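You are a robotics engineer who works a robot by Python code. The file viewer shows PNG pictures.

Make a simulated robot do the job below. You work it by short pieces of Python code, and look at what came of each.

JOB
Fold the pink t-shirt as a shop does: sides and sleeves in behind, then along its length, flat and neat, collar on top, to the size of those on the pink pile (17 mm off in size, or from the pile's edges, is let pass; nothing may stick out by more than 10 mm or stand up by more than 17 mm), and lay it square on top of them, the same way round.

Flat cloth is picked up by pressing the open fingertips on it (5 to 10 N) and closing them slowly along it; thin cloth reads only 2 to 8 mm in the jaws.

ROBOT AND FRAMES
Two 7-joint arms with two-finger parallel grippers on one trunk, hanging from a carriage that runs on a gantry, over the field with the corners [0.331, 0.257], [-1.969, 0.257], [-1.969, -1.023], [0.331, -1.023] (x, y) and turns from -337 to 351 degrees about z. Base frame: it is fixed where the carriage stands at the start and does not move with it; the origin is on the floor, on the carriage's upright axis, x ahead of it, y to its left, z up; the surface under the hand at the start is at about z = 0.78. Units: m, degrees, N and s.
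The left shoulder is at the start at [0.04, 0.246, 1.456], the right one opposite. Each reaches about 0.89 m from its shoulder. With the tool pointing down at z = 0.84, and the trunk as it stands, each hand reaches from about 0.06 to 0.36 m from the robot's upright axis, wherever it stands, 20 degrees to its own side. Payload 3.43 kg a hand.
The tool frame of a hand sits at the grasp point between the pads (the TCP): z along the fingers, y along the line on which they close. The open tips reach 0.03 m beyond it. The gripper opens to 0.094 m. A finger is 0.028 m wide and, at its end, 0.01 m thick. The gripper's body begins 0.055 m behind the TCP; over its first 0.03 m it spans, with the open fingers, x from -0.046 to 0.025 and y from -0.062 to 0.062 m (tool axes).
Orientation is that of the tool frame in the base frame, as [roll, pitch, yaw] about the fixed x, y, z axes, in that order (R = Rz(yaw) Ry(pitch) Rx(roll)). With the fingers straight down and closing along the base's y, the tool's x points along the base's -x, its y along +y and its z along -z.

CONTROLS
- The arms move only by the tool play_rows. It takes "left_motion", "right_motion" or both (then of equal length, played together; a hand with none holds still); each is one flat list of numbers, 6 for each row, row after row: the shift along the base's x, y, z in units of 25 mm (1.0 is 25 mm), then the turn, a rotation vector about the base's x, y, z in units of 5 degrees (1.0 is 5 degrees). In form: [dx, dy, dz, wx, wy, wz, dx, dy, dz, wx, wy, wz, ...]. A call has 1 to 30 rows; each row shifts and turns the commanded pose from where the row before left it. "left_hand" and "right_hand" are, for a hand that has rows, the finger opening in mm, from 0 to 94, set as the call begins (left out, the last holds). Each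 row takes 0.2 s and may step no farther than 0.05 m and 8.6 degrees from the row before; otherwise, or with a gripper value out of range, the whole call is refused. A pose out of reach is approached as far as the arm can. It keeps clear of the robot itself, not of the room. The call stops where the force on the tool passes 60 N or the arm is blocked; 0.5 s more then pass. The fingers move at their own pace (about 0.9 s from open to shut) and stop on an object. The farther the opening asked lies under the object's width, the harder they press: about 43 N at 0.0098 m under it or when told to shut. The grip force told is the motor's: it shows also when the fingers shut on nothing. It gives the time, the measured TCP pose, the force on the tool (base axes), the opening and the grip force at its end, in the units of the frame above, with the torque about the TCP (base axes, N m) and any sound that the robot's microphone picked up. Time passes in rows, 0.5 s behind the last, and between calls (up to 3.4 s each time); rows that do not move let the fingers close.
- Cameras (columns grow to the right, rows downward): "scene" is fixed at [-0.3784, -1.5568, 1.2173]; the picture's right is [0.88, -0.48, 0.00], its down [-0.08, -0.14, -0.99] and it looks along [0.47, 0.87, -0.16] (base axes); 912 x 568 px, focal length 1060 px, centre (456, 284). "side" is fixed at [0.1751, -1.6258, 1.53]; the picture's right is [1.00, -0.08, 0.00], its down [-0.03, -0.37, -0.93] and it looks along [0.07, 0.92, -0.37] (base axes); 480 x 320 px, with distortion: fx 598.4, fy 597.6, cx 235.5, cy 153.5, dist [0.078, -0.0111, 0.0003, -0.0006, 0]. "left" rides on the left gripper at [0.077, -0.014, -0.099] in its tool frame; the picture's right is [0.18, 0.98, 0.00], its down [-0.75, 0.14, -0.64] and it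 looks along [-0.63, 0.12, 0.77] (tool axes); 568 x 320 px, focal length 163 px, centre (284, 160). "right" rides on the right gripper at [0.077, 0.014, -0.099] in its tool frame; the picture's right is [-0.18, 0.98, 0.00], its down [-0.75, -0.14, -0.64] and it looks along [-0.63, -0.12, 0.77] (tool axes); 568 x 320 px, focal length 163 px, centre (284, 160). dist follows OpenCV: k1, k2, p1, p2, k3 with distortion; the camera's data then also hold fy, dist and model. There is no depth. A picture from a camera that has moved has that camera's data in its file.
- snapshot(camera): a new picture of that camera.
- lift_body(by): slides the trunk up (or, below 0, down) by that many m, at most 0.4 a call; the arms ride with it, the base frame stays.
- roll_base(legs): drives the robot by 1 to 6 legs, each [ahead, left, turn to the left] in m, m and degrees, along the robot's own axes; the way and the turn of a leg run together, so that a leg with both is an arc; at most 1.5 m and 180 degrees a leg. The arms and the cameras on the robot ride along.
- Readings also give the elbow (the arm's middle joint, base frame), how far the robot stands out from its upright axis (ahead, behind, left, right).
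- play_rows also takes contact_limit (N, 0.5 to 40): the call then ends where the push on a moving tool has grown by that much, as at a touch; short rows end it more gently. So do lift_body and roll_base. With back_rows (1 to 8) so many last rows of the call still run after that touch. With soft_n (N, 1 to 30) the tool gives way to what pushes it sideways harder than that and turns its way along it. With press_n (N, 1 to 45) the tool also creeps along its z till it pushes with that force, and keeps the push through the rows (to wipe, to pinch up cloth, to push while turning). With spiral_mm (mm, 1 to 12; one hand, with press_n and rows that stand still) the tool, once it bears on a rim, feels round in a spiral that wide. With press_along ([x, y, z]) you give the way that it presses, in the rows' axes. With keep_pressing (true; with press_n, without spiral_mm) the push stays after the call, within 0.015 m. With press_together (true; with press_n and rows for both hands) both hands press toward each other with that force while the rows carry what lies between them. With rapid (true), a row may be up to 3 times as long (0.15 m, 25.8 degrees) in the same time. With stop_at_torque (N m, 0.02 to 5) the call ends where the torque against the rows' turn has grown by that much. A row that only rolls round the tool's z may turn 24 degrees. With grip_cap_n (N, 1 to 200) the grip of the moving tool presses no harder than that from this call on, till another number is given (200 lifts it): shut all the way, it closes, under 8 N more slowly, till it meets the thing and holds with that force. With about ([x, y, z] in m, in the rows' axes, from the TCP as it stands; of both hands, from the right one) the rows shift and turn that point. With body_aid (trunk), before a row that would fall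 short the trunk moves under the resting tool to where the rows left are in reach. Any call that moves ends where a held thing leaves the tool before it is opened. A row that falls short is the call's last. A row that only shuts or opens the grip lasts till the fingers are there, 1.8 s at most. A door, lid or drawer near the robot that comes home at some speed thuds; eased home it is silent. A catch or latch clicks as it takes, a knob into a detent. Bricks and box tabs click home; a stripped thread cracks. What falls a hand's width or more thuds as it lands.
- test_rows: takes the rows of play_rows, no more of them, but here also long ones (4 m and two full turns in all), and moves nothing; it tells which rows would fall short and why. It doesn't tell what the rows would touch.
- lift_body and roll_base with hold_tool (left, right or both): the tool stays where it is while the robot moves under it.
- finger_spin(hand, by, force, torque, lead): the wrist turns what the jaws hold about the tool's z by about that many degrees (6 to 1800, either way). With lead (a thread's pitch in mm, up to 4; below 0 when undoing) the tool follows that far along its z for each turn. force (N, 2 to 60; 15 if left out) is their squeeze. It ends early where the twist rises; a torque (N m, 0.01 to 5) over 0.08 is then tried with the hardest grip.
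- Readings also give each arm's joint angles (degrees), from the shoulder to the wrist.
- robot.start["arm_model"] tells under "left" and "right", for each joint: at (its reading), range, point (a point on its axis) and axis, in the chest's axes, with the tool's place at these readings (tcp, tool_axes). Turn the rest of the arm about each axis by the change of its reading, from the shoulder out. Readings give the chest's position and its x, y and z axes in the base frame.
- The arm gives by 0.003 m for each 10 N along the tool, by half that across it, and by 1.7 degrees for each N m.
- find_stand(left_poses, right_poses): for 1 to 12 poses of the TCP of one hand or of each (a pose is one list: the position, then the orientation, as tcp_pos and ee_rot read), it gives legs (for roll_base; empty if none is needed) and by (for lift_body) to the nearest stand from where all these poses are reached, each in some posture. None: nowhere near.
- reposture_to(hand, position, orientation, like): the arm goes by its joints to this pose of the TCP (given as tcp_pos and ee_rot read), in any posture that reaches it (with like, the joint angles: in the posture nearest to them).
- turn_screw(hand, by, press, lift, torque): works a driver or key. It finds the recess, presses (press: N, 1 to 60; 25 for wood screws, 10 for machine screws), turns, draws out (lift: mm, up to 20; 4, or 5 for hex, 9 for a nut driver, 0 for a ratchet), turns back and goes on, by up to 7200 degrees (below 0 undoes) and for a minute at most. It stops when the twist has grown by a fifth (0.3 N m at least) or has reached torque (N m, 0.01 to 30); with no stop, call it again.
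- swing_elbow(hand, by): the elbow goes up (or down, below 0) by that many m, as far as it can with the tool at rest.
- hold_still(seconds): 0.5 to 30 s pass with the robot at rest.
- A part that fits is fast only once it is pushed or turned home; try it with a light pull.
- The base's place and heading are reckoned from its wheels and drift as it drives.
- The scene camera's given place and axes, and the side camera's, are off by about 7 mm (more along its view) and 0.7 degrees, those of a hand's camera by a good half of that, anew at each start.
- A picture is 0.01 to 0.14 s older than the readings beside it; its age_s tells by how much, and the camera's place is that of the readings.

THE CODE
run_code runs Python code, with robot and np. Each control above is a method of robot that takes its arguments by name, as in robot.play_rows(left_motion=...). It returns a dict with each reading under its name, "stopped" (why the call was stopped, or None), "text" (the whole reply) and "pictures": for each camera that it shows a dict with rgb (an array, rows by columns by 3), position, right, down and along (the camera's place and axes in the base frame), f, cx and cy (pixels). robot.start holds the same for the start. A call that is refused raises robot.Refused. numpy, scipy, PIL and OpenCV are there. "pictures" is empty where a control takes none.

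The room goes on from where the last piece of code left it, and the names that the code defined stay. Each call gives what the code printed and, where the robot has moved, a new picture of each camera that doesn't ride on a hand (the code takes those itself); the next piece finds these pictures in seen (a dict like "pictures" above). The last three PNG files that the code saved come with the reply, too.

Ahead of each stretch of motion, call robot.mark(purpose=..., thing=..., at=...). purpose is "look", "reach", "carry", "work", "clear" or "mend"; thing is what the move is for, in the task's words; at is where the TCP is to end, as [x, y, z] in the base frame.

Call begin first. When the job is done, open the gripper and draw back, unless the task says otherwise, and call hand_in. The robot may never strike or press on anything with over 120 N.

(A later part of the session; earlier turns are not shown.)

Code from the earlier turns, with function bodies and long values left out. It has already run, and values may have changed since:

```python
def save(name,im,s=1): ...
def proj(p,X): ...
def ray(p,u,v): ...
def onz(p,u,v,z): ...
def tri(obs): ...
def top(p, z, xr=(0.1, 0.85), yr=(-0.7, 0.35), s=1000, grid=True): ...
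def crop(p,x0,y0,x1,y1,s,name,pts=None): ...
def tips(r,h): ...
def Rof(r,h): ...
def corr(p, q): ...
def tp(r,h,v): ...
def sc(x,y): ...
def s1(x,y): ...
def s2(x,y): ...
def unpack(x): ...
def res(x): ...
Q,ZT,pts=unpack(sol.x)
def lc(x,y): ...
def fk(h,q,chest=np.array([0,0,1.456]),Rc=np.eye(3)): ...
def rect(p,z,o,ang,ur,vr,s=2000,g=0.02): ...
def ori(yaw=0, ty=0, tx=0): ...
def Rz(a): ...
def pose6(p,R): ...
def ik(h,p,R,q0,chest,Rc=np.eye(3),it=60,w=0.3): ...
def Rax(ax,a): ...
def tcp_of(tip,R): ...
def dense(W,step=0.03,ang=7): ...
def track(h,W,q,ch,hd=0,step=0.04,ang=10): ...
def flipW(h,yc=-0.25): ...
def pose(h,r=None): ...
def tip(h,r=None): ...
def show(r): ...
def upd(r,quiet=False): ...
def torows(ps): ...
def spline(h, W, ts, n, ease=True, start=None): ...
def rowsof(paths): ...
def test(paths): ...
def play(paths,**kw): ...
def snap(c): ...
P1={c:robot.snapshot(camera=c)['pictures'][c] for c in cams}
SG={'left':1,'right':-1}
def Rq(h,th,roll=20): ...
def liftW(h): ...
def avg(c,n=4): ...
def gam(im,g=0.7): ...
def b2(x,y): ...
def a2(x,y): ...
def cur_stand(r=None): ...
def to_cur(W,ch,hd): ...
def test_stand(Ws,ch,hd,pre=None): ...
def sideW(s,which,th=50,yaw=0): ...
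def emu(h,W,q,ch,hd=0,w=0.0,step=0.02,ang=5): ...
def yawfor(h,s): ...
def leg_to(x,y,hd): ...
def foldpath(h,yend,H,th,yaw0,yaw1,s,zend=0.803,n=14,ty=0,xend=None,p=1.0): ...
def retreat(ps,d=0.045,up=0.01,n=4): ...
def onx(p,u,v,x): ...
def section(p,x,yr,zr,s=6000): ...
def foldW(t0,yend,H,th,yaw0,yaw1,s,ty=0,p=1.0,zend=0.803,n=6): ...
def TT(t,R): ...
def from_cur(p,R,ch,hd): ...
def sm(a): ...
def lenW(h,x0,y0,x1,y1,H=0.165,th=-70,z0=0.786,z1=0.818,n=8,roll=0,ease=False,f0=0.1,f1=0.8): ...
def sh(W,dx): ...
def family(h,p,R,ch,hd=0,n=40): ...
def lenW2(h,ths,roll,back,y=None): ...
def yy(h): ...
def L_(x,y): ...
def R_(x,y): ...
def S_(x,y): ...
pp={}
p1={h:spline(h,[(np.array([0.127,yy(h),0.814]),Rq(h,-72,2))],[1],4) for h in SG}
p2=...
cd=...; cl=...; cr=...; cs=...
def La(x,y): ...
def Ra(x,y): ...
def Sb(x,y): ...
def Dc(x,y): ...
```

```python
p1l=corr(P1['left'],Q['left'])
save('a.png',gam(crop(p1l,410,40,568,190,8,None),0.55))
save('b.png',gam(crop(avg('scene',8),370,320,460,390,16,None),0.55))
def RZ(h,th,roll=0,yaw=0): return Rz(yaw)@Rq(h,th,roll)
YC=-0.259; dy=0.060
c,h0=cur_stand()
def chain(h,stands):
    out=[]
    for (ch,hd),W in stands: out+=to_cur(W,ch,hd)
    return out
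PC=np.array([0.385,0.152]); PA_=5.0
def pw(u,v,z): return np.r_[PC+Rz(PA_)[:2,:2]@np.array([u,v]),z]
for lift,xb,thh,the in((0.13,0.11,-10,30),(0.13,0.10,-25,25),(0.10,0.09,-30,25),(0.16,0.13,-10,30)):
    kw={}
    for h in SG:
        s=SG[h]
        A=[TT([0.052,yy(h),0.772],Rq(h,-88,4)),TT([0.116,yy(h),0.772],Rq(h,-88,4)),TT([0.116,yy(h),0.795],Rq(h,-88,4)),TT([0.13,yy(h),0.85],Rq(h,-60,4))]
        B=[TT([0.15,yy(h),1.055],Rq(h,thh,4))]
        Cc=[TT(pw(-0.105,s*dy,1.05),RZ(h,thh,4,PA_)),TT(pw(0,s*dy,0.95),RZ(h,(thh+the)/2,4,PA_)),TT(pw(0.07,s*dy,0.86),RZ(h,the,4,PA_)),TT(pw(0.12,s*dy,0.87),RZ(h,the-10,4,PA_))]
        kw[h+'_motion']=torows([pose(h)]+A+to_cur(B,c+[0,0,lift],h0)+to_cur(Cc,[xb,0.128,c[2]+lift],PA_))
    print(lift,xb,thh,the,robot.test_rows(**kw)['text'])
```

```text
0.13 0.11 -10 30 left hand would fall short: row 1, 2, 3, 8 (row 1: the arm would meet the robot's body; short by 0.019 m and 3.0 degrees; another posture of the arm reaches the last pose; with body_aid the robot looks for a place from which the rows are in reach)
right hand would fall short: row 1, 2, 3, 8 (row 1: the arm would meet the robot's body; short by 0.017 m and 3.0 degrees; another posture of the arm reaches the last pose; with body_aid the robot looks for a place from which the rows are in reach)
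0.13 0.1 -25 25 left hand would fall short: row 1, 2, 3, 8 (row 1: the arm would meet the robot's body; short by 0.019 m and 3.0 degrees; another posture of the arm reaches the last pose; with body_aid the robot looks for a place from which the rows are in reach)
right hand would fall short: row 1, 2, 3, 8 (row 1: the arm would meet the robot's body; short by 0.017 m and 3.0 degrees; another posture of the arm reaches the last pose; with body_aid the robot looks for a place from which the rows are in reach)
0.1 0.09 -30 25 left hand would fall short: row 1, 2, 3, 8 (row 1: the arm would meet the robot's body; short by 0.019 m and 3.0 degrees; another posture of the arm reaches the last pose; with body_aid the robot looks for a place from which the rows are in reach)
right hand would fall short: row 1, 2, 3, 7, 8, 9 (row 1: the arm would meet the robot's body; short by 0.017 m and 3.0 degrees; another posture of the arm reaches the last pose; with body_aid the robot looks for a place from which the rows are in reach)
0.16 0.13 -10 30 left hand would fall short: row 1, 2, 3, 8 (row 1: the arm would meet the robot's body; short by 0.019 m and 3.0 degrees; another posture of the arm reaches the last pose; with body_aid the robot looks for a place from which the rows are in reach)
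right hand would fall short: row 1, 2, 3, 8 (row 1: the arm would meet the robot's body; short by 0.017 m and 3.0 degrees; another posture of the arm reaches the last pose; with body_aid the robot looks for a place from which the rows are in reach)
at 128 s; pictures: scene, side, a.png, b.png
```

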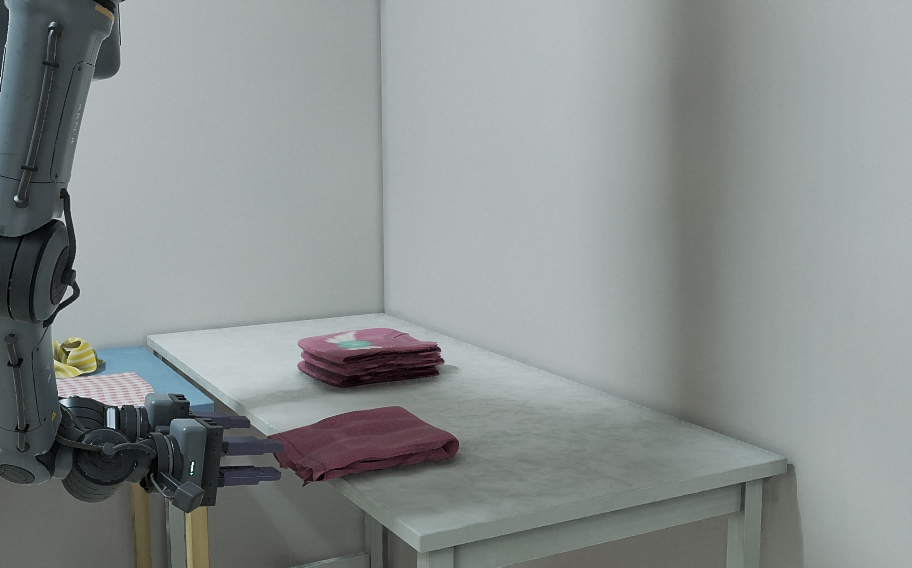

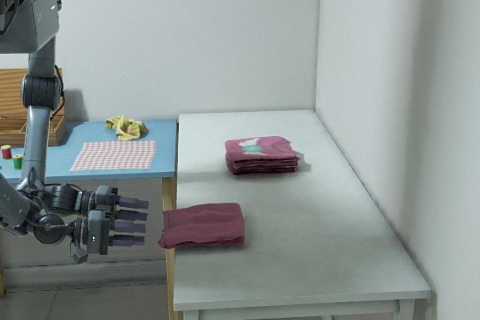

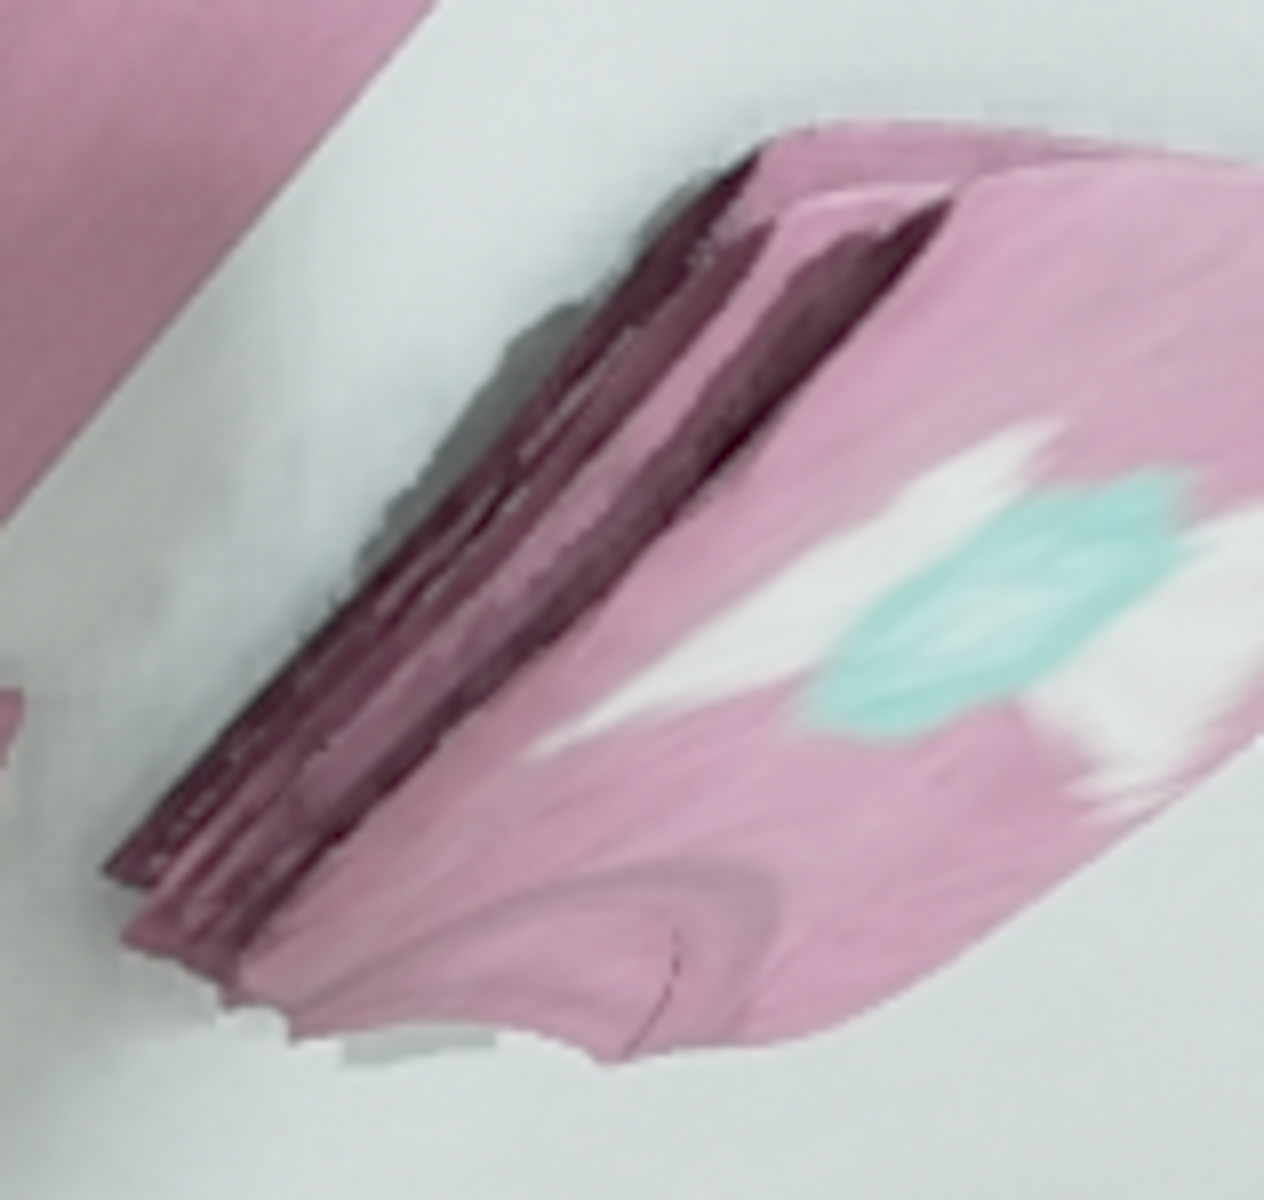

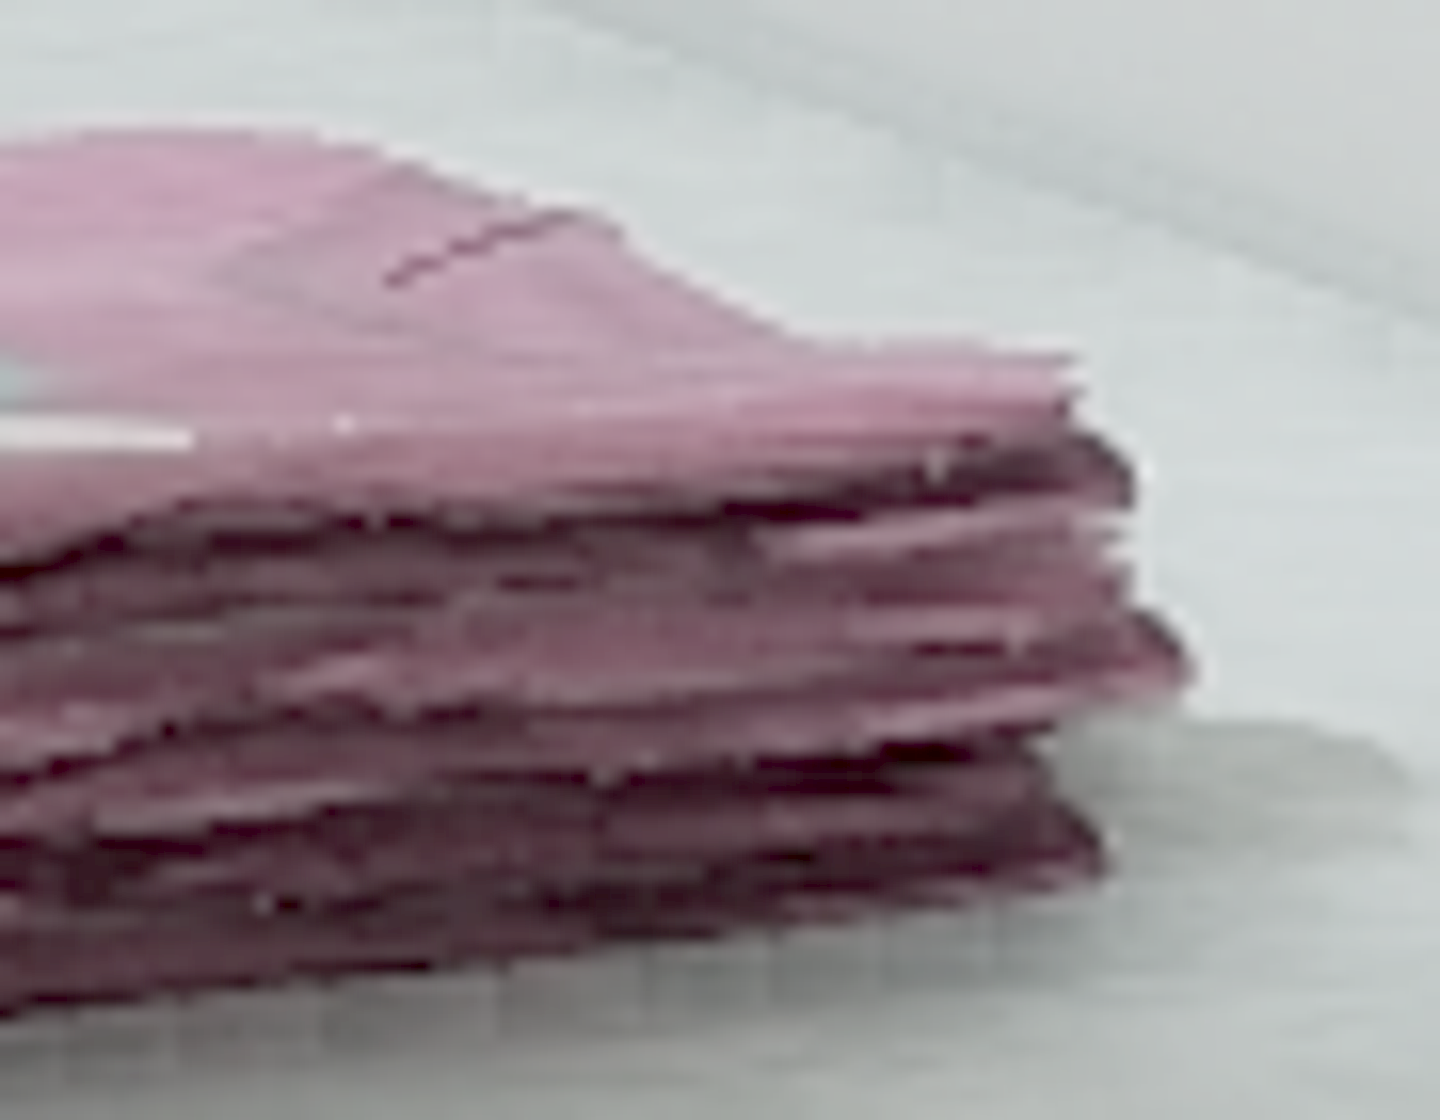

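```python
ps=avg('scene',3); pd=avg('side',3); pl=snap('left'); pr=snap('right')
print(ps.keys())
save('a_scene',ps['rgb'],1.5)
save('a_side',pd['rgb'],2.5)
save('a_hands',np.vstack([pl['rgb'],pr['rgb']]),1.6)
for h in ['left','right']:
    print(h, np.round(Rq(h,-82,4),3)); print(np.round(Rq(h,25,4),3)); print(np.round(Rq(h,0,0),3))
print(robot.start['arm_model']['left'])
```

```text
dict_keys(['position', 'right', 'down', 'along', 'f', 'cx', 'cy', 'age_s', 'rgb'])
Traceback (most recent call last):
  File "code62", line 3, in <module>
    save('a_scene',ps['rgb'],1.5)
    ~~~~^^^^^^^^^^^^^^^^^^^^^^^^^
  File "code1", line 15, in save
    im.save(name)
    ~~~~~~~^^^^^^
ValueError: unknown file extension:
at 128 s; pictures: none, as the robot has not moved
```

```python
save('a_scene.png',ps['rgb'],1.5)
save('a_side.png',pd['rgb'],2.5)
save('a_hands.png',np.vstack([pl['rgb'],pr['rgb']]),1.6)
for h in ['left','right']:
    print(h); print(np.round(Rq(h,-82,4),3)); print(np.round(Rq(h,25,4),3)); print(np.round(Rq(h,0,0),3))
print(robot.start['arm_model']['left'])
```

```text
left
[[ 0.069  0.139  0.988]
 [ 0.998  0.    -0.07 ]
 [-0.01   0.99  -0.139]]
[[-0.029  0.906 -0.422]
 [ 0.998  0.    -0.07 ]
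 [-0.063 -0.423 -0.904]]
[[-0.  1.  0.]
 [ 1.  0.  0.]
 [ 0.  0. -1.]]
right
[[ 0.069 -0.139  0.988]
 [-0.998  0.     0.07 ]
 [-0.01  -0.99  -0.139]]
[[-0.029 -0.906 -0.422]
 [-0.998  0.     0.07 ]
 [-0.063  0.423 -0.904]]
[[-0. -1.  0.]
 [-1.  0.  0.]
 [ 0.  0. -1.]]
{'at': [12.59, -7.7, -41.54, 100.56, 6.27, -115.19, 36.45], 'range': [[-66.0, 170.0], [-23.0, 147.0], [-147.0, 147.0], [2.0, 144.0], [-84.0, 84.0], [-115.0, 115.0], [-172.0, 172.0]], 'point': [[0.04, 0.1732, 0.0], [0.04, 0.2462, 0.0], [0.062, 0.2326, -0.0983], [0.1354, 0.1802, -0.3198], [0.3328, -0.0036, -0.2284], [0.3898, -0.0455, -0.1952], [0.3898, -0.0455, -0.2502]], 'axis': [[0.0, -1.0, 0.0], [0.976, 0.0, 0.218], [-0.216, 0.134, 0.9671], [-0.669, -0.7418, -0.0466], [-0.3427, 0.2522, 0.905], [-0.593, -0.8052, -0.0002], [0.0001, -0.0002, 1.0]], 'slides': [False, False, False, False, False, False, False], 'tcp': [0.3897, -0.0455, -0.3852], 'tool_axes': [[-1.0, -0.0014, 0.0001], [-0.0014, 1.0, 0.0002], [-0.0001, 0.0002, -1.0]]}
at 128 s; pictures: a_scene.png, a_side.png, a_hands.png
```

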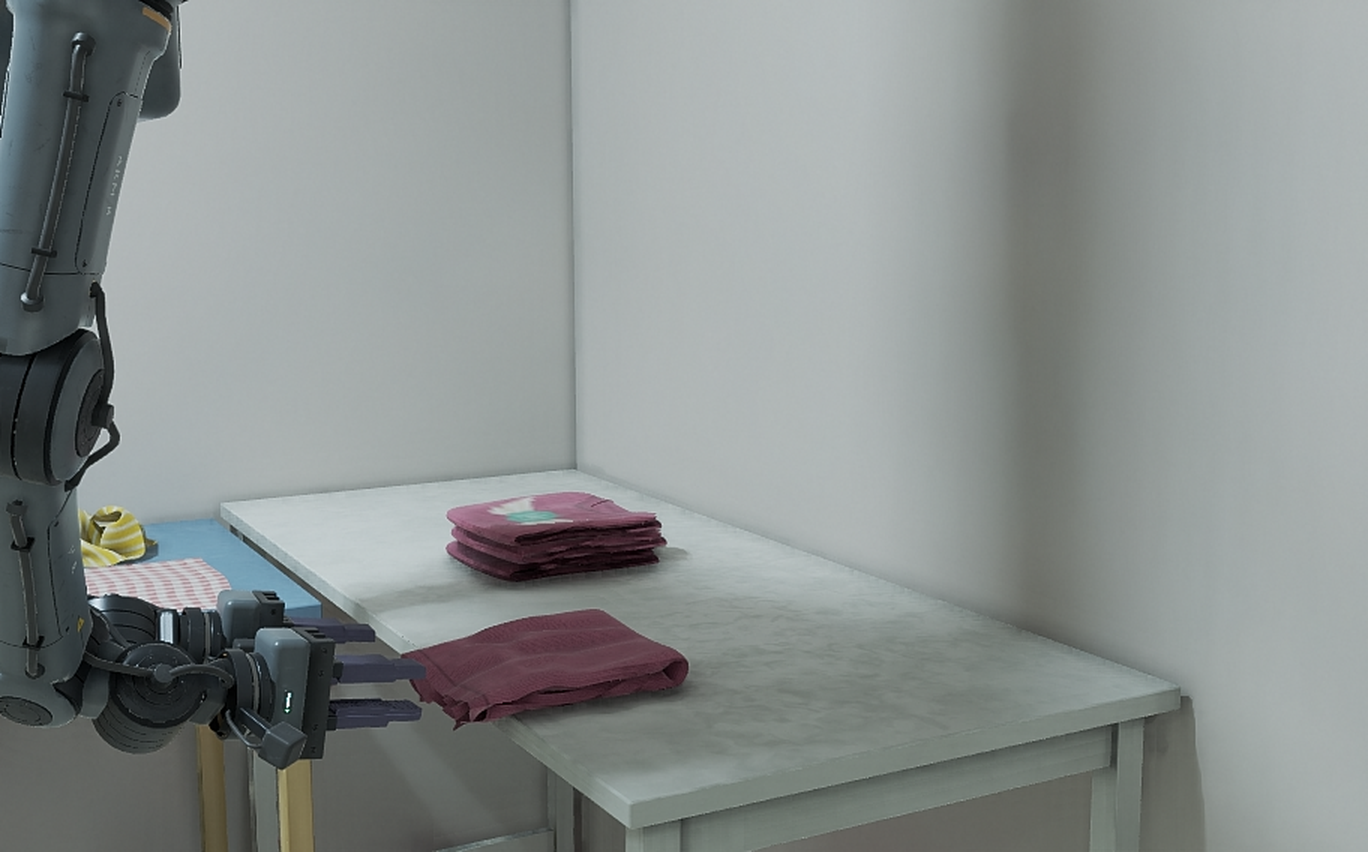

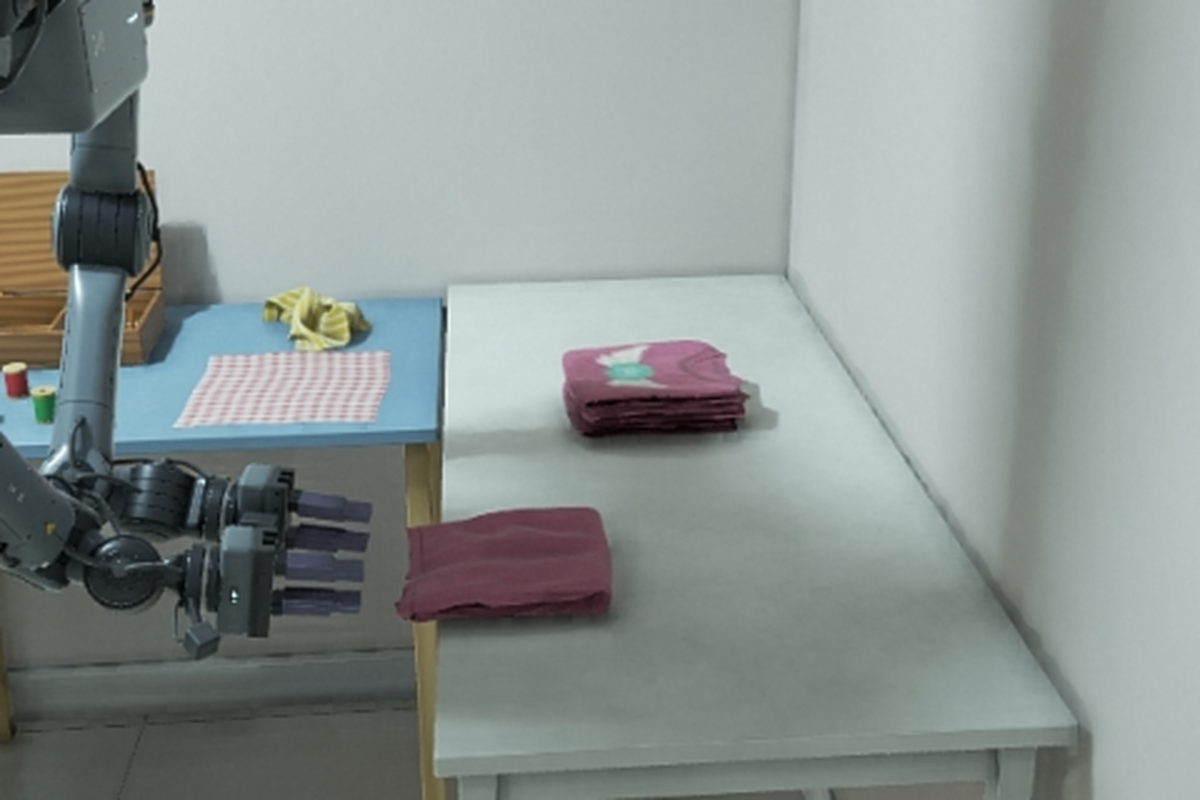

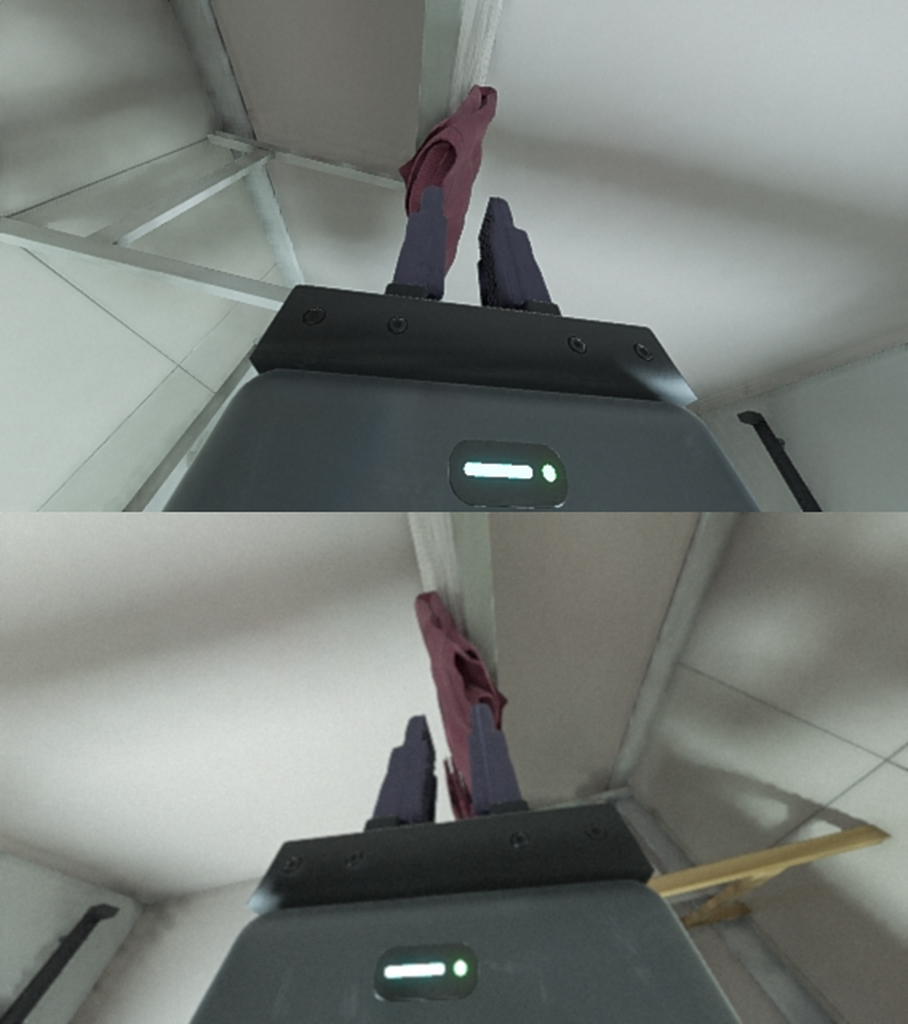

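```python
H=['left','right']
def trow(Ws):
    rows={}
    for h in H:
        ps=[pose(h)]+[TT(np.array(t,float),R) for t,R in Ws[h]]
        rows[h+'_motion']=torows(ps)
    return rows
print(pose('left')); print(TT(np.array([0.1,0,0.8]),np.eye(3)))
x=spline('left',[(np.array([0.05,-0.2,0.8]),Rq('left',-85,4))],[1],2)
print(len(x),x[0]); print(torows(x))
```

```text
(array([ 0.0194, -0.1936,  0.8116]), array([[ 0.0698,  0.1497,  0.9863],
       [ 0.9975, -0.0035, -0.07  ],
       [-0.007 ,  0.9887, -0.1495]]))
(array([0.1 , 0.  , 0.77]), array([[1., 0., 0.],
       [0., 1., 0.],
       [0., 0., 1.]]))
3 (array([ 0.0194, -0.1936,  0.8116]), array([[ 0.0698,  0.1497,  0.9863],
       [ 0.9975, -0.0035, -0.07  ],
       [-0.007 ,  0.9887, -0.1495]]))
[0.015148107824773105, -0.08611258639131258, -0.17976331245726396, -0.01999706157086399, -0.3606871416101766, 0.0038755881197293403, 0.016330270724309176, -0.08617964511573706, -0.17990456465622362, -0.01999706157086371, -0.3606871416101734, 0.0038755881197314506]
at 128 s; pictures: none, as the robot has not moved
```

```python
def tst(Ws,show=True):
    r=robot.test_rows(**trow(Ws))
    if show: print(r['text'][:900])
    return r
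for th,roll,z in [(-88,4,0.772),(-88,10,0.772),(-85,4,0.772),(-82,4,0.772),(-82,10,0.772),(-85,10,0.772),(-88,0,0.772)]:
    Ws={h:[((0.065,yy(h),z),Rq(h,th,roll)),((0.116,yy(h),z),Rq(h,th,roll)),((0.116,yy(h),0.795),Rq(h,th,roll))] for h in H}
    print('---',th,roll,z); r=tst(Ws)
print(r.keys())
```

```text
--- -88 4 0.772
left hand would fall short: row 1, 2, 3 (row 1: the arm would meet the robot's body; short by 0.021 m and 3.0 degrees; another posture of the arm reaches the last pose; with body_aid the robot looks for a place from which the rows are in reach)
right hand would fall short: row 1, 2 (row 1: the arm would meet the robot's body; short by 0.018 m and 3.0 degrees; another posture of the arm reaches the last pose; with body_aid the robot looks for a place from which the rows are in reach)
--- -88 10 0.772
every row is in reach
--- -85 4 0.772
right hand would fall short: row 1, 2 (row 1: the arm would meet the robot's body; short by 0.009 m and 1.0 degrees; another posture of the arm reaches the last pose; with body_aid the robot looks for a place from which the rows are in reach)
--- -82 4 0.772
every row is in reach
--- -82 10 0.772
every row is in reach
--- -85 10 0.772
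every row is in reach
--- -88 0 0.772
left hand would fall short: row 1, 2 (row 1: the arm would meet the robot's body; short by 0.025 m and 5.0 degrees; the last pose is in reach with the trunk moved by -0.05 m; with body_aid the robot looks for a place from which the rows are in reach)
right hand would fall short: row 1, 2 (row 1: the arm would meet the robot's body; short by 0.022 m and 4.0 degrees; the last pose is in reach with the trunk moved by -0.05 m; with body_aid the robot looks for a place from which the rows are in reach)
dict_keys(['stopped', 'text', 'left hand would fall short', 'right hand would fall short', 'pictures'])
at 128 s; pictures: scene, side
```

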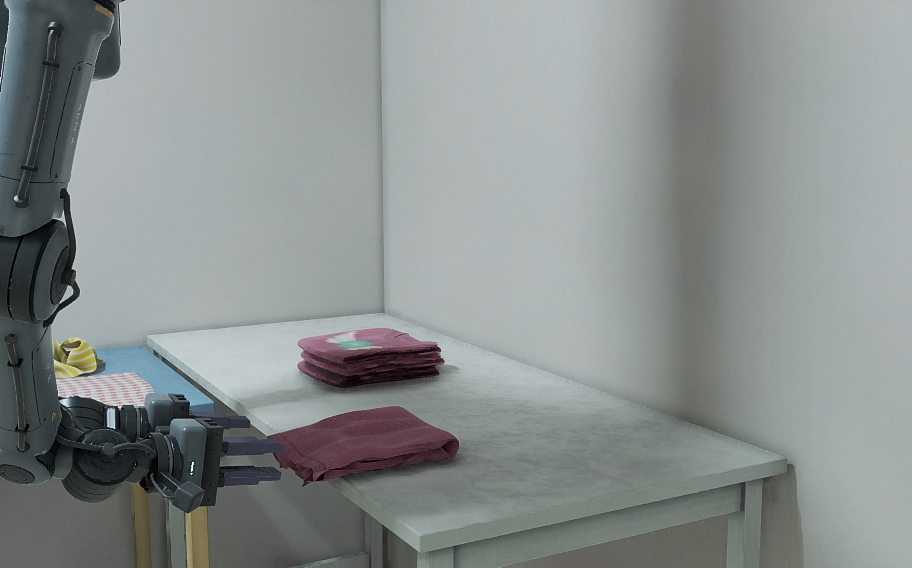

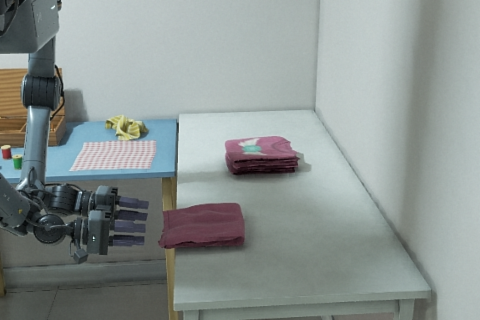

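```python
import time, re
ROLL=10
def preW(h,relx=0.30,zh=0.98):
    c=cur_stand()[0]
    return [((0.065,yy(h),0.772),Rq(h,-88,ROLL)),((0.115,yy(h),0.772),Rq(h,-88,ROLL)),((0.115,yy(h),0.80),Rq(h,-85,ROLL)),((0.14,yy(h),0.88),Rq(h,-50,ROLL)),((c[0]+relx,yy(h),zh),Rq(h,-15,ROLL))]
def layW(h,thf):
    v=SG[h]*dy
    return [(pw(-0.10,v,1.03),RZ(h,0,ROLL,5)),(pw(-0.02,v,0.96),RZ(h,thf*0.5,ROLL,5)),(pw(0.068,v,0.86),RZ(h,thf,ROLL,5)),(pw(0.12,v,0.89),RZ(h,thf*0.8,ROLL,5))]
def short(t): 
    return re.sub(r'; with body_aid[^)]*','',t).replace('hand would fall short','').replace('\n',' | ')
t0=time.time()
for sx in [0.10,0.16,0.22]:
  for cz in [1.42,1.50,1.58]:
    for thf in [30]:
        ch=np.array([sx,0.152-(0.385-sx)*np.tan(np.radians(5)),cz])
        pre={h:[TT(np.array(t,float),R) for t,R in preW(h,0.36,1.05-(cz-1.423))] for h in H}
        Ws={h:[TT(t,R) for t,R in layW(h,thf)] for h in H}
        print(sx,cz,thf,short(test_stand(Ws,ch,5,pre)),round(time.time()-t0))
```

```text
0.1 1.42 30 left : row 6, 7, 8, 9 (row 6: the arm would meet the robot's body; short by 0.011 m and 1.0 degrees; another posture of the arm reaches the last pose) | right : row 6, 7, 8, 9 (row 6: the arm would meet the robot's body; short by 0.009 m and 1.0 degrees; another posture of the arm reaches the last pose) 0
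0.1 1.5 30 left : row 8, 9 (row 8: the arm would meet the robot's body; short by 0.045 m and 5.0 degrees; another posture of the arm reaches the last pose) | right : row 8, 9 (row 8: the arm would meet the robot's body; short by 0.047 m and 5.0 degrees; another posture of the arm reaches the last pose) 1
0.1 1.58 30 left : row 8, 9 (row 8: the arm would meet the robot's body; short by 0.127 m and 14.0 degrees; another posture of the arm reaches the last pose) | right : row 8, 9 (row 8: the arm would meet the robot's body; short by 0.126 m and 13.0 degrees; another posture of the arm reaches the last pose) 1
0.16 1.42 30 left : row 6, 7, 8, 9 (row 6: the arm would meet the robot's body; short by 0.098 m and 6.0 degrees; another posture of the arm reaches the last pose) | right : row 6, 7, 8, 9 (row 6: the arm would meet the robot's body; short by 0.09 m and 6.0 degrees; another posture of the arm reaches the last pose) 2
0.16 1.5 30 left : row 8, 9 (row 8: the arm would meet the robot's body; short by 0.012 m and 1.0 degrees; another posture of the arm reaches the last pose) | right : row 8, 9 (row 8: the arm would meet the robot's body; short by 0.01 m and 1.0 degrees; another posture of the arm reaches the last pose) 2
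0.16 1.58 30 left : row 8, 9 (row 8: the arm would meet the robot's body; short by 0.102 m and 11.0 degrees; another posture of the arm reaches the last pose) | right : row 8, 9 (row 8: the arm would meet the robot's body; short by 0.101 m and 11.0 degrees; another posture of the arm reaches the last pose) 3
0.22 1.42 30 left : row 6, 7, 9 (row 6: the arm would meet the robot's body; short by 0.168 m and 9.0 degrees; another posture of the arm reaches the last pose) | right : row 6, 7, 9 (row 6: the arm would meet the robot's body; short by 0.157 m and 9.0 degrees; another posture of the arm reaches the last pose) 3
0.22 1.5 30 every row is in reach 4
0.22 1.58 30 left : row 8 (row 8: the arm would meet the robot's body; short by 0.07 m and 8.0 degrees; another posture of the arm reaches the last pose) | right : row 8 (row 8: the arm would meet the robot's body; short by 0.076 m and 8.0 degrees; another posture of the arm reaches the last pose) 4
at 128 s; pictures: scene, side
```

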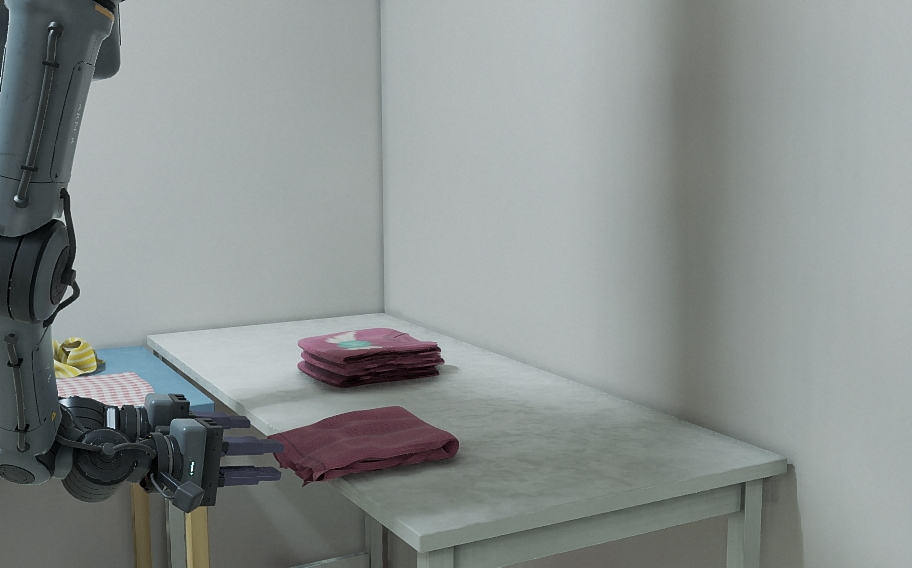

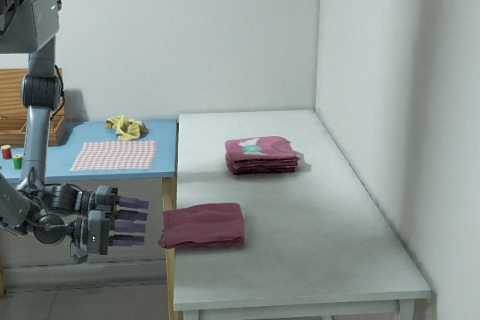

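```python
def vshort(t):
    if t.startswith('every'): return 'OK'
    return ' '.join(m[0][0]+':'+m[1].replace(' ','')+'('+m[2]+')' for m in re.findall(r'(left|right) hand would fall short: row ([\d, ]+) \(.*?short by ([\d.]+) m',t))
for thf in [25,32,40]:
  for sx in [0.14,0.18,0.22,0.26]:
    out=[]
    for cz in [1.46,1.48,1.50,1.52,1.54]:
        ch=np.array([sx,0.152-(0.385-sx)*np.tan(np.radians(5)),cz])
        pre={h:[TT(np.array(t,float),R) for t,R in preW(h,0.36,1.05-(cz-1.423))] for h in H}
        Ws={h:[TT(t,R) for t,R in layW(h,thf)] for h in H}
        out.append('%.2f %s'%(cz,vshort(test_stand(Ws,ch,5,pre))))
    print(thf,sx,' | '.join(out))
```

```text
25 0.14 1.46 OK | 1.48 OK | 1.50 l:8,9(0.02) r:8,9(0.023) | 1.52 l:8,9(0.046) r:8,9(0.046) | 1.54 l:8,9(0.069) r:8,9(0.069)
25 0.18 1.46 l:6(0.014) | 1.48 OK | 1.50 l:8(0.012) r:8(0.01) | 1.52 l:8,9(0.023) r:8,9(0.023) | 1.54 l:8,9(0.046) r:8,9(0.046)
25 0.22 1.46 l:6(0.075) r:6(0.065) | 1.48 OK | 1.50 OK | 1.52 l:8,9(0.012) r:8,9(0.012) | 1.54 l:8,9(0.035) r:8,9(0.035)
25 0.26 1.46 l:6(0.133) r:6(0.106) | 1.48 OK | 1.50 OK | 1.52 l:8(0.012) r:8(0.009) | 1.54 l:8,9(0.023) r:8,9(0.029)
32 0.14 1.46 OK | 1.48 l:8(0.012) r:8(0.012) | 1.50 l:8,9(0.022) r:8,9(0.023) | 1.52 l:8,9(0.047) r:8,9(0.047) | 1.54 l:8,9(0.07) r:8,9(0.07)
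32 0.18 1.46 l:6(0.014) | 1.48 OK | 1.50 l:8(0.009) r:8(0.012) | 1.52 l:8,9(0.023) r:8,9(0.023) | 1.54 l:8,9(0.047) r:8,9(0.047)
32 0.22 1.46 l:6(0.075) r:6(0.065) | 1.48 OK | 1.50 OK | 1.52 l:8,9(0.012) r:8,9(0.012) | 1.54 l:8,9(0.035) r:8,9(0.035)
32 0.26 1.46 l:6(0.133) r:6(0.106) | 1.48 OK | 1.50 OK | 1.52 OK | 1.54 l:8,9(0.034) r:8,9(0.032)
40 0.14 1.46 l:8,9(0.143) r:8,9(0.14) | 1.48 l:8,9(0.034) r:8,9(0.034) | 1.50 l:8,9(0.036) r:8,9(0.036) | 1.52 l:8,9(0.048) r:8,9(0.048) | 1.54 l:8,9(0.071) r:8,9(0.07)
40 0.18 1.46 l:6,8,9(0.014) r:8,9(0.104) | 1.48 l:8(0.012) r:8(0.012) | 1.50 l:8,9(0.012) r:8,9(0.012) | 1.52 l:8,9(0.033) r:8,9(0.036) | 1.54 l:8,9(0.048) r:8,9(0.048)
40 0.22 1.46 l:6,8,9(0.075) r:6,8,9(0.065) | 1.48 OK | 1.50 OK | 1.52 l:8,9(0.012) r:8,9(0.012) | 1.54 l:8,9(0.036) r:8,9(0.034)
40 0.26 1.46 l:6,8,9(0.133) r:6,8,9(0.106) | 1.48 OK | 1.50 OK | 1.52 OK | 1.54 l:8,9(0.031) r:8,9(0.034)
at 128 s; pictures: scene, side
```

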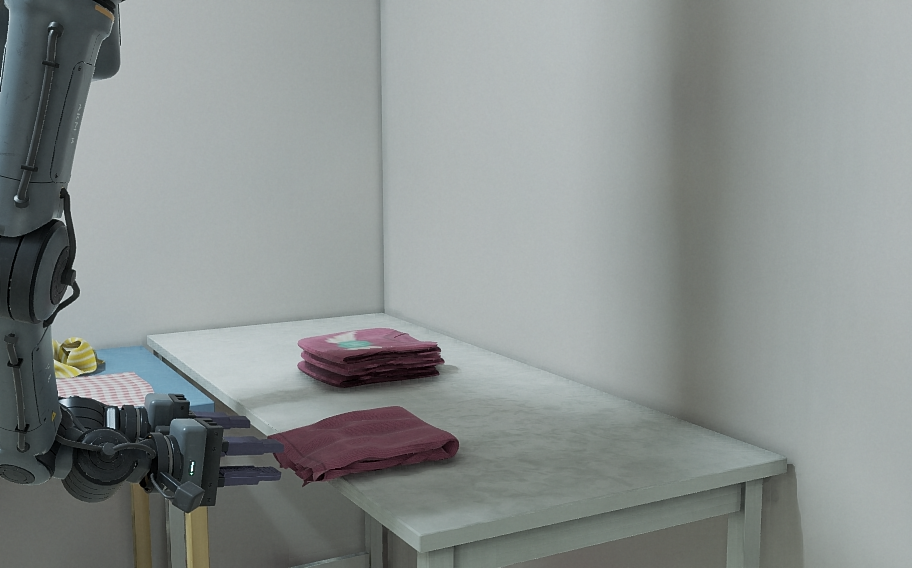

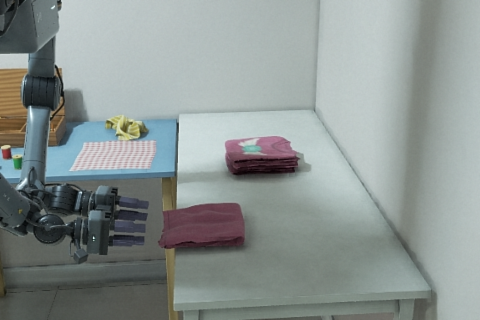

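```python
def chainW(h,sx,cz,thf,ro,zh=1.05):
    c=cur_stand()[0]; dz=cz-c[2]; rel=pw(-0.10,0,0)[0]-sx
    pre=[((0.065,yy(h),0.772),Rq(h,-88,ro)),((0.115,yy(h),0.772),Rq(h,-88,ro)),((0.115,yy(h),0.795),Rq(h,-88,ro)),
         ((0.125,yy(h),0.94-dz),Rq(h,-55,ro)),((0.07,yy(h),1.02-dz),Rq(h,-20,ro)),((c[0]+rel,yy(h),zh-dz),Rq(h,0,ro))]
    v=SG[h]*dy
    lay=[(pw(-0.10,v,1.025),RZ(h,0,ro,5)),(pw(-0.02,v,0.96),RZ(h,thf*0.5,ro,5)),(pw(0.068,v,0.86),RZ(h,thf,ro,5)),(pw(0.115,v,0.885),RZ(h,thf*0.8,ro,5))]
    return [TT(np.array(t,float),R) for t,R in pre],[TT(t,R) for t,R in lay]
for ro in [14,18]:
 for thf in [32,40]:
  for sx in [0.14,0.18,0.22]:
    out=[]
    for cz in [1.48,1.50,1.52,1.54,1.56]:
        ch=np.array([sx,0.152-(0.385-sx)*np.tan(np.radians(5)),cz])
        cw={h:chainW(h,sx,cz,thf,ro) for h in H}
        out.append('%.2f %s'%(cz,vshort(test_stand({h:cw[h][1] for h in H},ch,5,{h:cw[h][0] for h in H}))))
    print(ro,thf,sx,' | '.join(out))
```

```text
14 32 0.14 1.48 l:9,10(0.012) r:9,10(0.012) | 1.50 l:9,10(0.035) r:9,10(0.031) | 1.52 l:9,10(0.069) r:9,10(0.065) | 1.54 l:9,10(0.105) r:9,10(0.105) | 1.56 r:9,10(0.138)
14 32 0.18 1.48 l:6,8(0.044) r:6(0.033) | 1.50 l:9,10(0.012) r:9,10(0.012) | 1.52 l:9,10(0.047) r:9,10(0.047) | 1.54 l:9,10(0.094) r:9,10(0.092) | 1.56 l:9,10(0.129) r:8,9,10(0.012)
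14 32 0.22 1.48 l:6,8(0.083) r:6,8(0.048) | 1.50 OK | 1.52 l:9,10(0.047) r:9,10(0.047) | 1.54 l:9,10(0.082) r:9,10(0.103) | 1.56 l:9,10(0.129) r:8,9,10(0.012)
14 40 0.14 1.48 l:9,10(0.046) r:9,10(0.046) | 1.50 l:9,10(0.036) r:9,10(0.036) | 1.52 l:9,10(0.071) r:9,10(0.067) | 1.54 l:9,10(0.107) r:9,10(0.107) | 1.56 l:9(0.005) r:9,10(0.141)
14 40 0.18 1.48 l:6,8,9,10(0.044) r:6,9,10(0.033) | 1.50 l:9,10(0.024) r:9,10(0.024) | 1.52 l:9,10(0.048) r:9,10(0.048) | 1.54 l:9,10(0.083) r:9,10(0.083) | 1.56 l:9,10(0.131) r:9,10(0.131)
14 40 0.22 1.48 l:6,8(0.083) r:6,8(0.048) | 1.50 OK | 1.52 l:9,10(0.034) r:9,10(0.045) | 1.54 l:9,10(0.095) r:9,10(0.107) | 1.56 l:9,10(0.131) r:8,9,10(0.012)
18 32 0.14 1.48 OK | 1.50 OK | 1.52 OK | 1.54 OK | 1.56 OK
18 32 0.18 1.48 l:6(0.039) r:6(0.021) | 1.50 OK | 1.52 OK | 1.54 OK | 1.56 OK
18 32 0.22 1.48 l:6(0.075) r:6(0.054) | 1.50 l:6(0.01) | 1.52 OK | 1.54 OK | 1.56 OK
18 40 0.14 1.48 OK | 1.50 OK | 1.52 OK | 1.54 OK | 1.56 OK
18 40 0.18 1.48 l:6(0.039) r:6(0.021) | 1.50 OK | 1.52 OK | 1.54 OK | 1.56 OK
18 40 0.22 1.48 l:6(0.075) r:6(0.054) | 1.50 l:6(0.01) | 1.52 OK | 1.54 OK | 1.56 OK
at 128 s; pictures: scene, side
```

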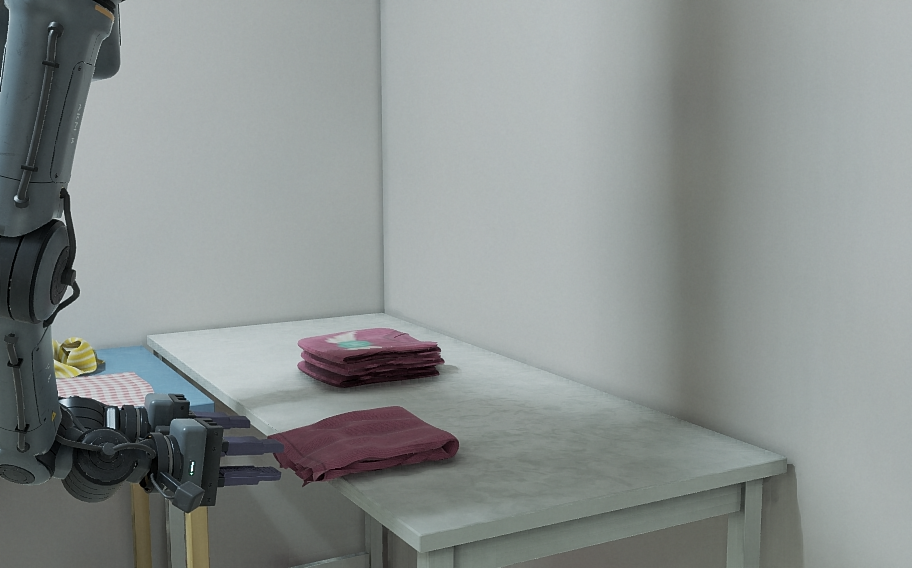

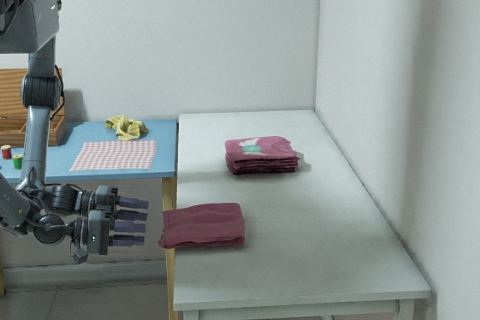

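```python
for ro in [18,20]:
 for thf in [35,42]:
  for sx in [0.02,0.06,0.10,0.14]:
    out=[]
    for cz in [1.45,1.48,1.51,1.54]:
        ch=np.array([sx,0.152-(0.385-sx)*np.tan(np.radians(5)),cz])
        cw={h:chainW(h,sx,cz,thf,ro) for h in H}
        out.append('%.2f %s'%(cz,vshort(test_stand({h:cw[h][1] for h in H},ch,5,{h:cw[h][0] for h in H}))))
    print(ro,thf,sx,' | '.join(out))
for h in H:
    ch=np.array([0.13,0.13,1.51]); p,R=TT(pw(0.068,SG[h]*dy,0.86),RZ(h,38,18,5))
    print(h); print(family(h,p,R,ch,5,30))
```

```text
18 35 0.02 1.45 l:8,9,10(0.032) r:8,9,10(0.034) | 1.48 l:9,10(0.007) r:9,10(0.006) | 1.51 l:9,10(0.019) r:9,10(0.019) | 1.54 l:9,10(0.032) r:9,10(0.032)
18 35 0.06 1.45 l:8,9,10(0.019) r:8,9,10(0.019) | 1.48 OK | 1.51 OK | 1.54 l:9,10(0.013) r:9,10(0.012)
18 35 0.1 1.45 l:6,9,10(0.032) r:6,9,10(0.008) | 1.48 OK | 1.51 OK | 1.54 OK
18 35 0.14 1.45 l:6,7,9,10(0.066) r:6,7,8,9,10(0.057) | 1.48 OK | 1.51 OK | 1.54 OK
18 42 0.02 1.45 l:8,9,10(0.062) r:8,9,10(0.053) | 1.48 l:9,10(0.026) r:9,10(0.026) | 1.51 l:9,10(0.037) r:9,10(0.037) | 1.54 l:9,10(0.05) r:9,10(0.05)
18 42 0.06 1.45 l:8,9,10(0.042) r:8,9,10(0.05) | 1.48 l:9(0.006) r:9(0.006) | 1.51 l:9,10(0.018) r:9,10(0.018) | 1.54 l:9,10(0.031) r:9,10(0.031)
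18 42 0.1 1.45 l:6,8,9,10(0.032) r:6,8,9,10(0.008) | 1.48 OK | 1.51 OK | 1.54 l:9,10(0.013) r:9,10(0.012)
18 42 0.14 1.45 l:6,7,8,9,10(0.066) r:6,7,8,9,10(0.057) | 1.48 OK | 1.51 OK | 1.54 OK
20 35 0.02 1.45 OK | 1.48 l:9(0.004) r:9(0.003) | 1.51 l:9,10(0.017) r:9,10(0.016) | 1.54 l:9,10(0.031) r:9,10(0.03)
20 35 0.06 1.45 OK | 1.48 OK | 1.51 OK | 1.54 l:9,10(0.011) r:9,10(0.01)
20 35 0.1 1.45 l:6(0.016) | 1.48 OK | 1.51 OK | 1.54 OK
20 35 0.14 1.45 l:6,7(0.058) r:6,7(0.045) | 1.48 l:6(0.005) | 1.51 OK | 1.54 OK
20 42 0.02 1.45 l:9,10(0.012) r:9,10(0.011) | 1.48 l:9,10(0.024) r:9,10(0.023) | 1.51 l:9,10(0.035) r:9,10(0.035) | 1.54 l:9,10(0.048) r:9,10(0.047)
20 42 0.06 1.45 OK | 1.48 l:9(0.003) | 1.51 l:9,10(0.016) r:9,10(0.015) | 1.54 l:9,10(0.029) r:9,10(0.028)
20 42 0.1 1.45 l:6(0.016) | 1.48 OK | 1.51 OK | 1.54 l:9,10(0.011) r:9,10(0.01)
20 42 0.14 1.45 l:6,7(0.058) r:6,7(0.045) | 1.48 l:6(0.005) | 1.51 OK | 1.54 OK
left
[[  61.      4.   -135.     49.    -39.     45.     65.      0.43    0.4     1.33]
 [  55.      3.   -119.     39.    -60.     37.     46.      0.42    0.39    1.3 ]
 [  55.      3.   -118.     38.    -60.     37.     45.      0.42    0.39    1.3 ]
 [  50.     -1.   -105.     24.    -73.     28.     30.      0.4     0.36    1.29]
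 [  49.     -4.   -103.     18.    -75.     27.     25.      0.4     0.35    1.28]
 [  49.     -5.   -103.     17.    -76.     28.     25.      0.4     0.34    1.28]
 [  49.     -4.   -103.     17.    -76.     28.     25.      0.4     0.34    1.28]
 [  49.     -5.   -103.     17.    -76.     28.     25.      0.4     0.34    1.28]
 [  49.     -5.   -103.     17.    -76.     28.     25.      0.4     0.34    1.28]
 [  49.     -4.   -103.     17.    -76.     28.     25.      0.4     0.34    1.28]
 [  49.     -5.   -103.     17.    -76.     28.     25.      0.4     0.34    1.28]
 [  49.     -4.   -103.     17.    -76.     28.     25.      0.4     0.34    1.28]
 [  22.    -18.      1.     37.     62.    -98.   -137.      0.31    0.29    1.22]
 [  12.    -17.     12.     55.    -10.   -103.    -75.      0.25    0.29    1.2 ]
 [  24.    -10.     20.     31.    -68.    -94.    -23.      0.31    0.35    1.22]
 [  51.    -11.    138.     17.     76.     28.    169.      0.4     0.36    1.28]
 [  56.    -14.    144.     29.     70.     30.    160.      0.41    0.34    1.3 ]
 [  57.    -14.    147.     32.     68.     32.    157.      0.42    0.34    1.31]
 [  57.    -14.    147.     32.     68.     32.    157.      0.42    0.34    1.31]
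 [  57.    -14.    147.     32.     68.     32.    157.      0.42    0.34    1.31]
 [  57.    -14.    147.     32.     68.     32.    157.      0.42    0.34    1.31]]
right
[[  56.      3.   -120.     40.    -58.     38.     47.      0.46   -0.08    1.3 ]
 [  52.      2.   -111.     32.    -67.     32.     37.      0.45   -0.07    1.29]
 [  51.      0.   -107.     28.    -71.     30.     33.      0.44   -0.06    1.29]
 [  49.     -4.   -103.     18.    -75.     27.     25.      0.43   -0.04    1.28]
 [  49.     -4.   -103.     17.    -76.     27.     25.      0.43   -0.03    1.28]
 [  49.     -4.   -103.     17.    -76.     28.     24.      0.43   -0.03    1.28]
 [  49.     -4.   -103.     16.    -76.     28.     24.      0.43   -0.03    1.28]
 [  49.     -4.   -103.     17.    -76.     27.     25.      0.43   -0.03    1.28]
 [  49.     -4.   -103.     17.    -76.     28.     25.      0.43   -0.03    1.28]
 [  42.     -4.    -20.      2.    -75.    -52.    -10.      0.43   -0.06    1.28]
 [  42.     -4.    -20.      2.    -75.    -52.    -10.      0.43   -0.06    1.28]
 [  23.    -18.      2.     37.     63.    -98.   -138.      0.33    0.      1.22]
 [  12.    -16.      3.     54.     21.   -103.   -101.      0.28   -0.01    1.2 ]
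 [  11.    -17.      8.     56.      5.   -103.    -88.      0.28   -0.01    1.2 ]
 [  24.     -9.     19.     30.    -69.    -93.    -22.      0.35   -0.05    1.22]
 [  24.    -10.     20.     31.    -68.    -94.    -23.      0.35   -0.05    1.21]
 [  23.    -10.     20.     33.    -67.    -95.    -24.      0.35   -0.05    1.21]
 [  23.    -11.     21.     34.    -65.    -96.    -26.      0.34   -0.04    1.21]
 [  51.    -11.    138.     16.     76.     27.    169.      0.43   -0.05    1.28]
 [  57.    -14.    147.     32.     68.     32.    156.      0.45   -0.02    1.31]
 [  57.    -14.    147.     32.     68.     32.    156.      0.45   -0.02    1.31]
 [  57.    -14.    147.     32.     68.     32.    156.      0.45   -0.02    1.31]]
at 128 s; pictures: scene, side
```

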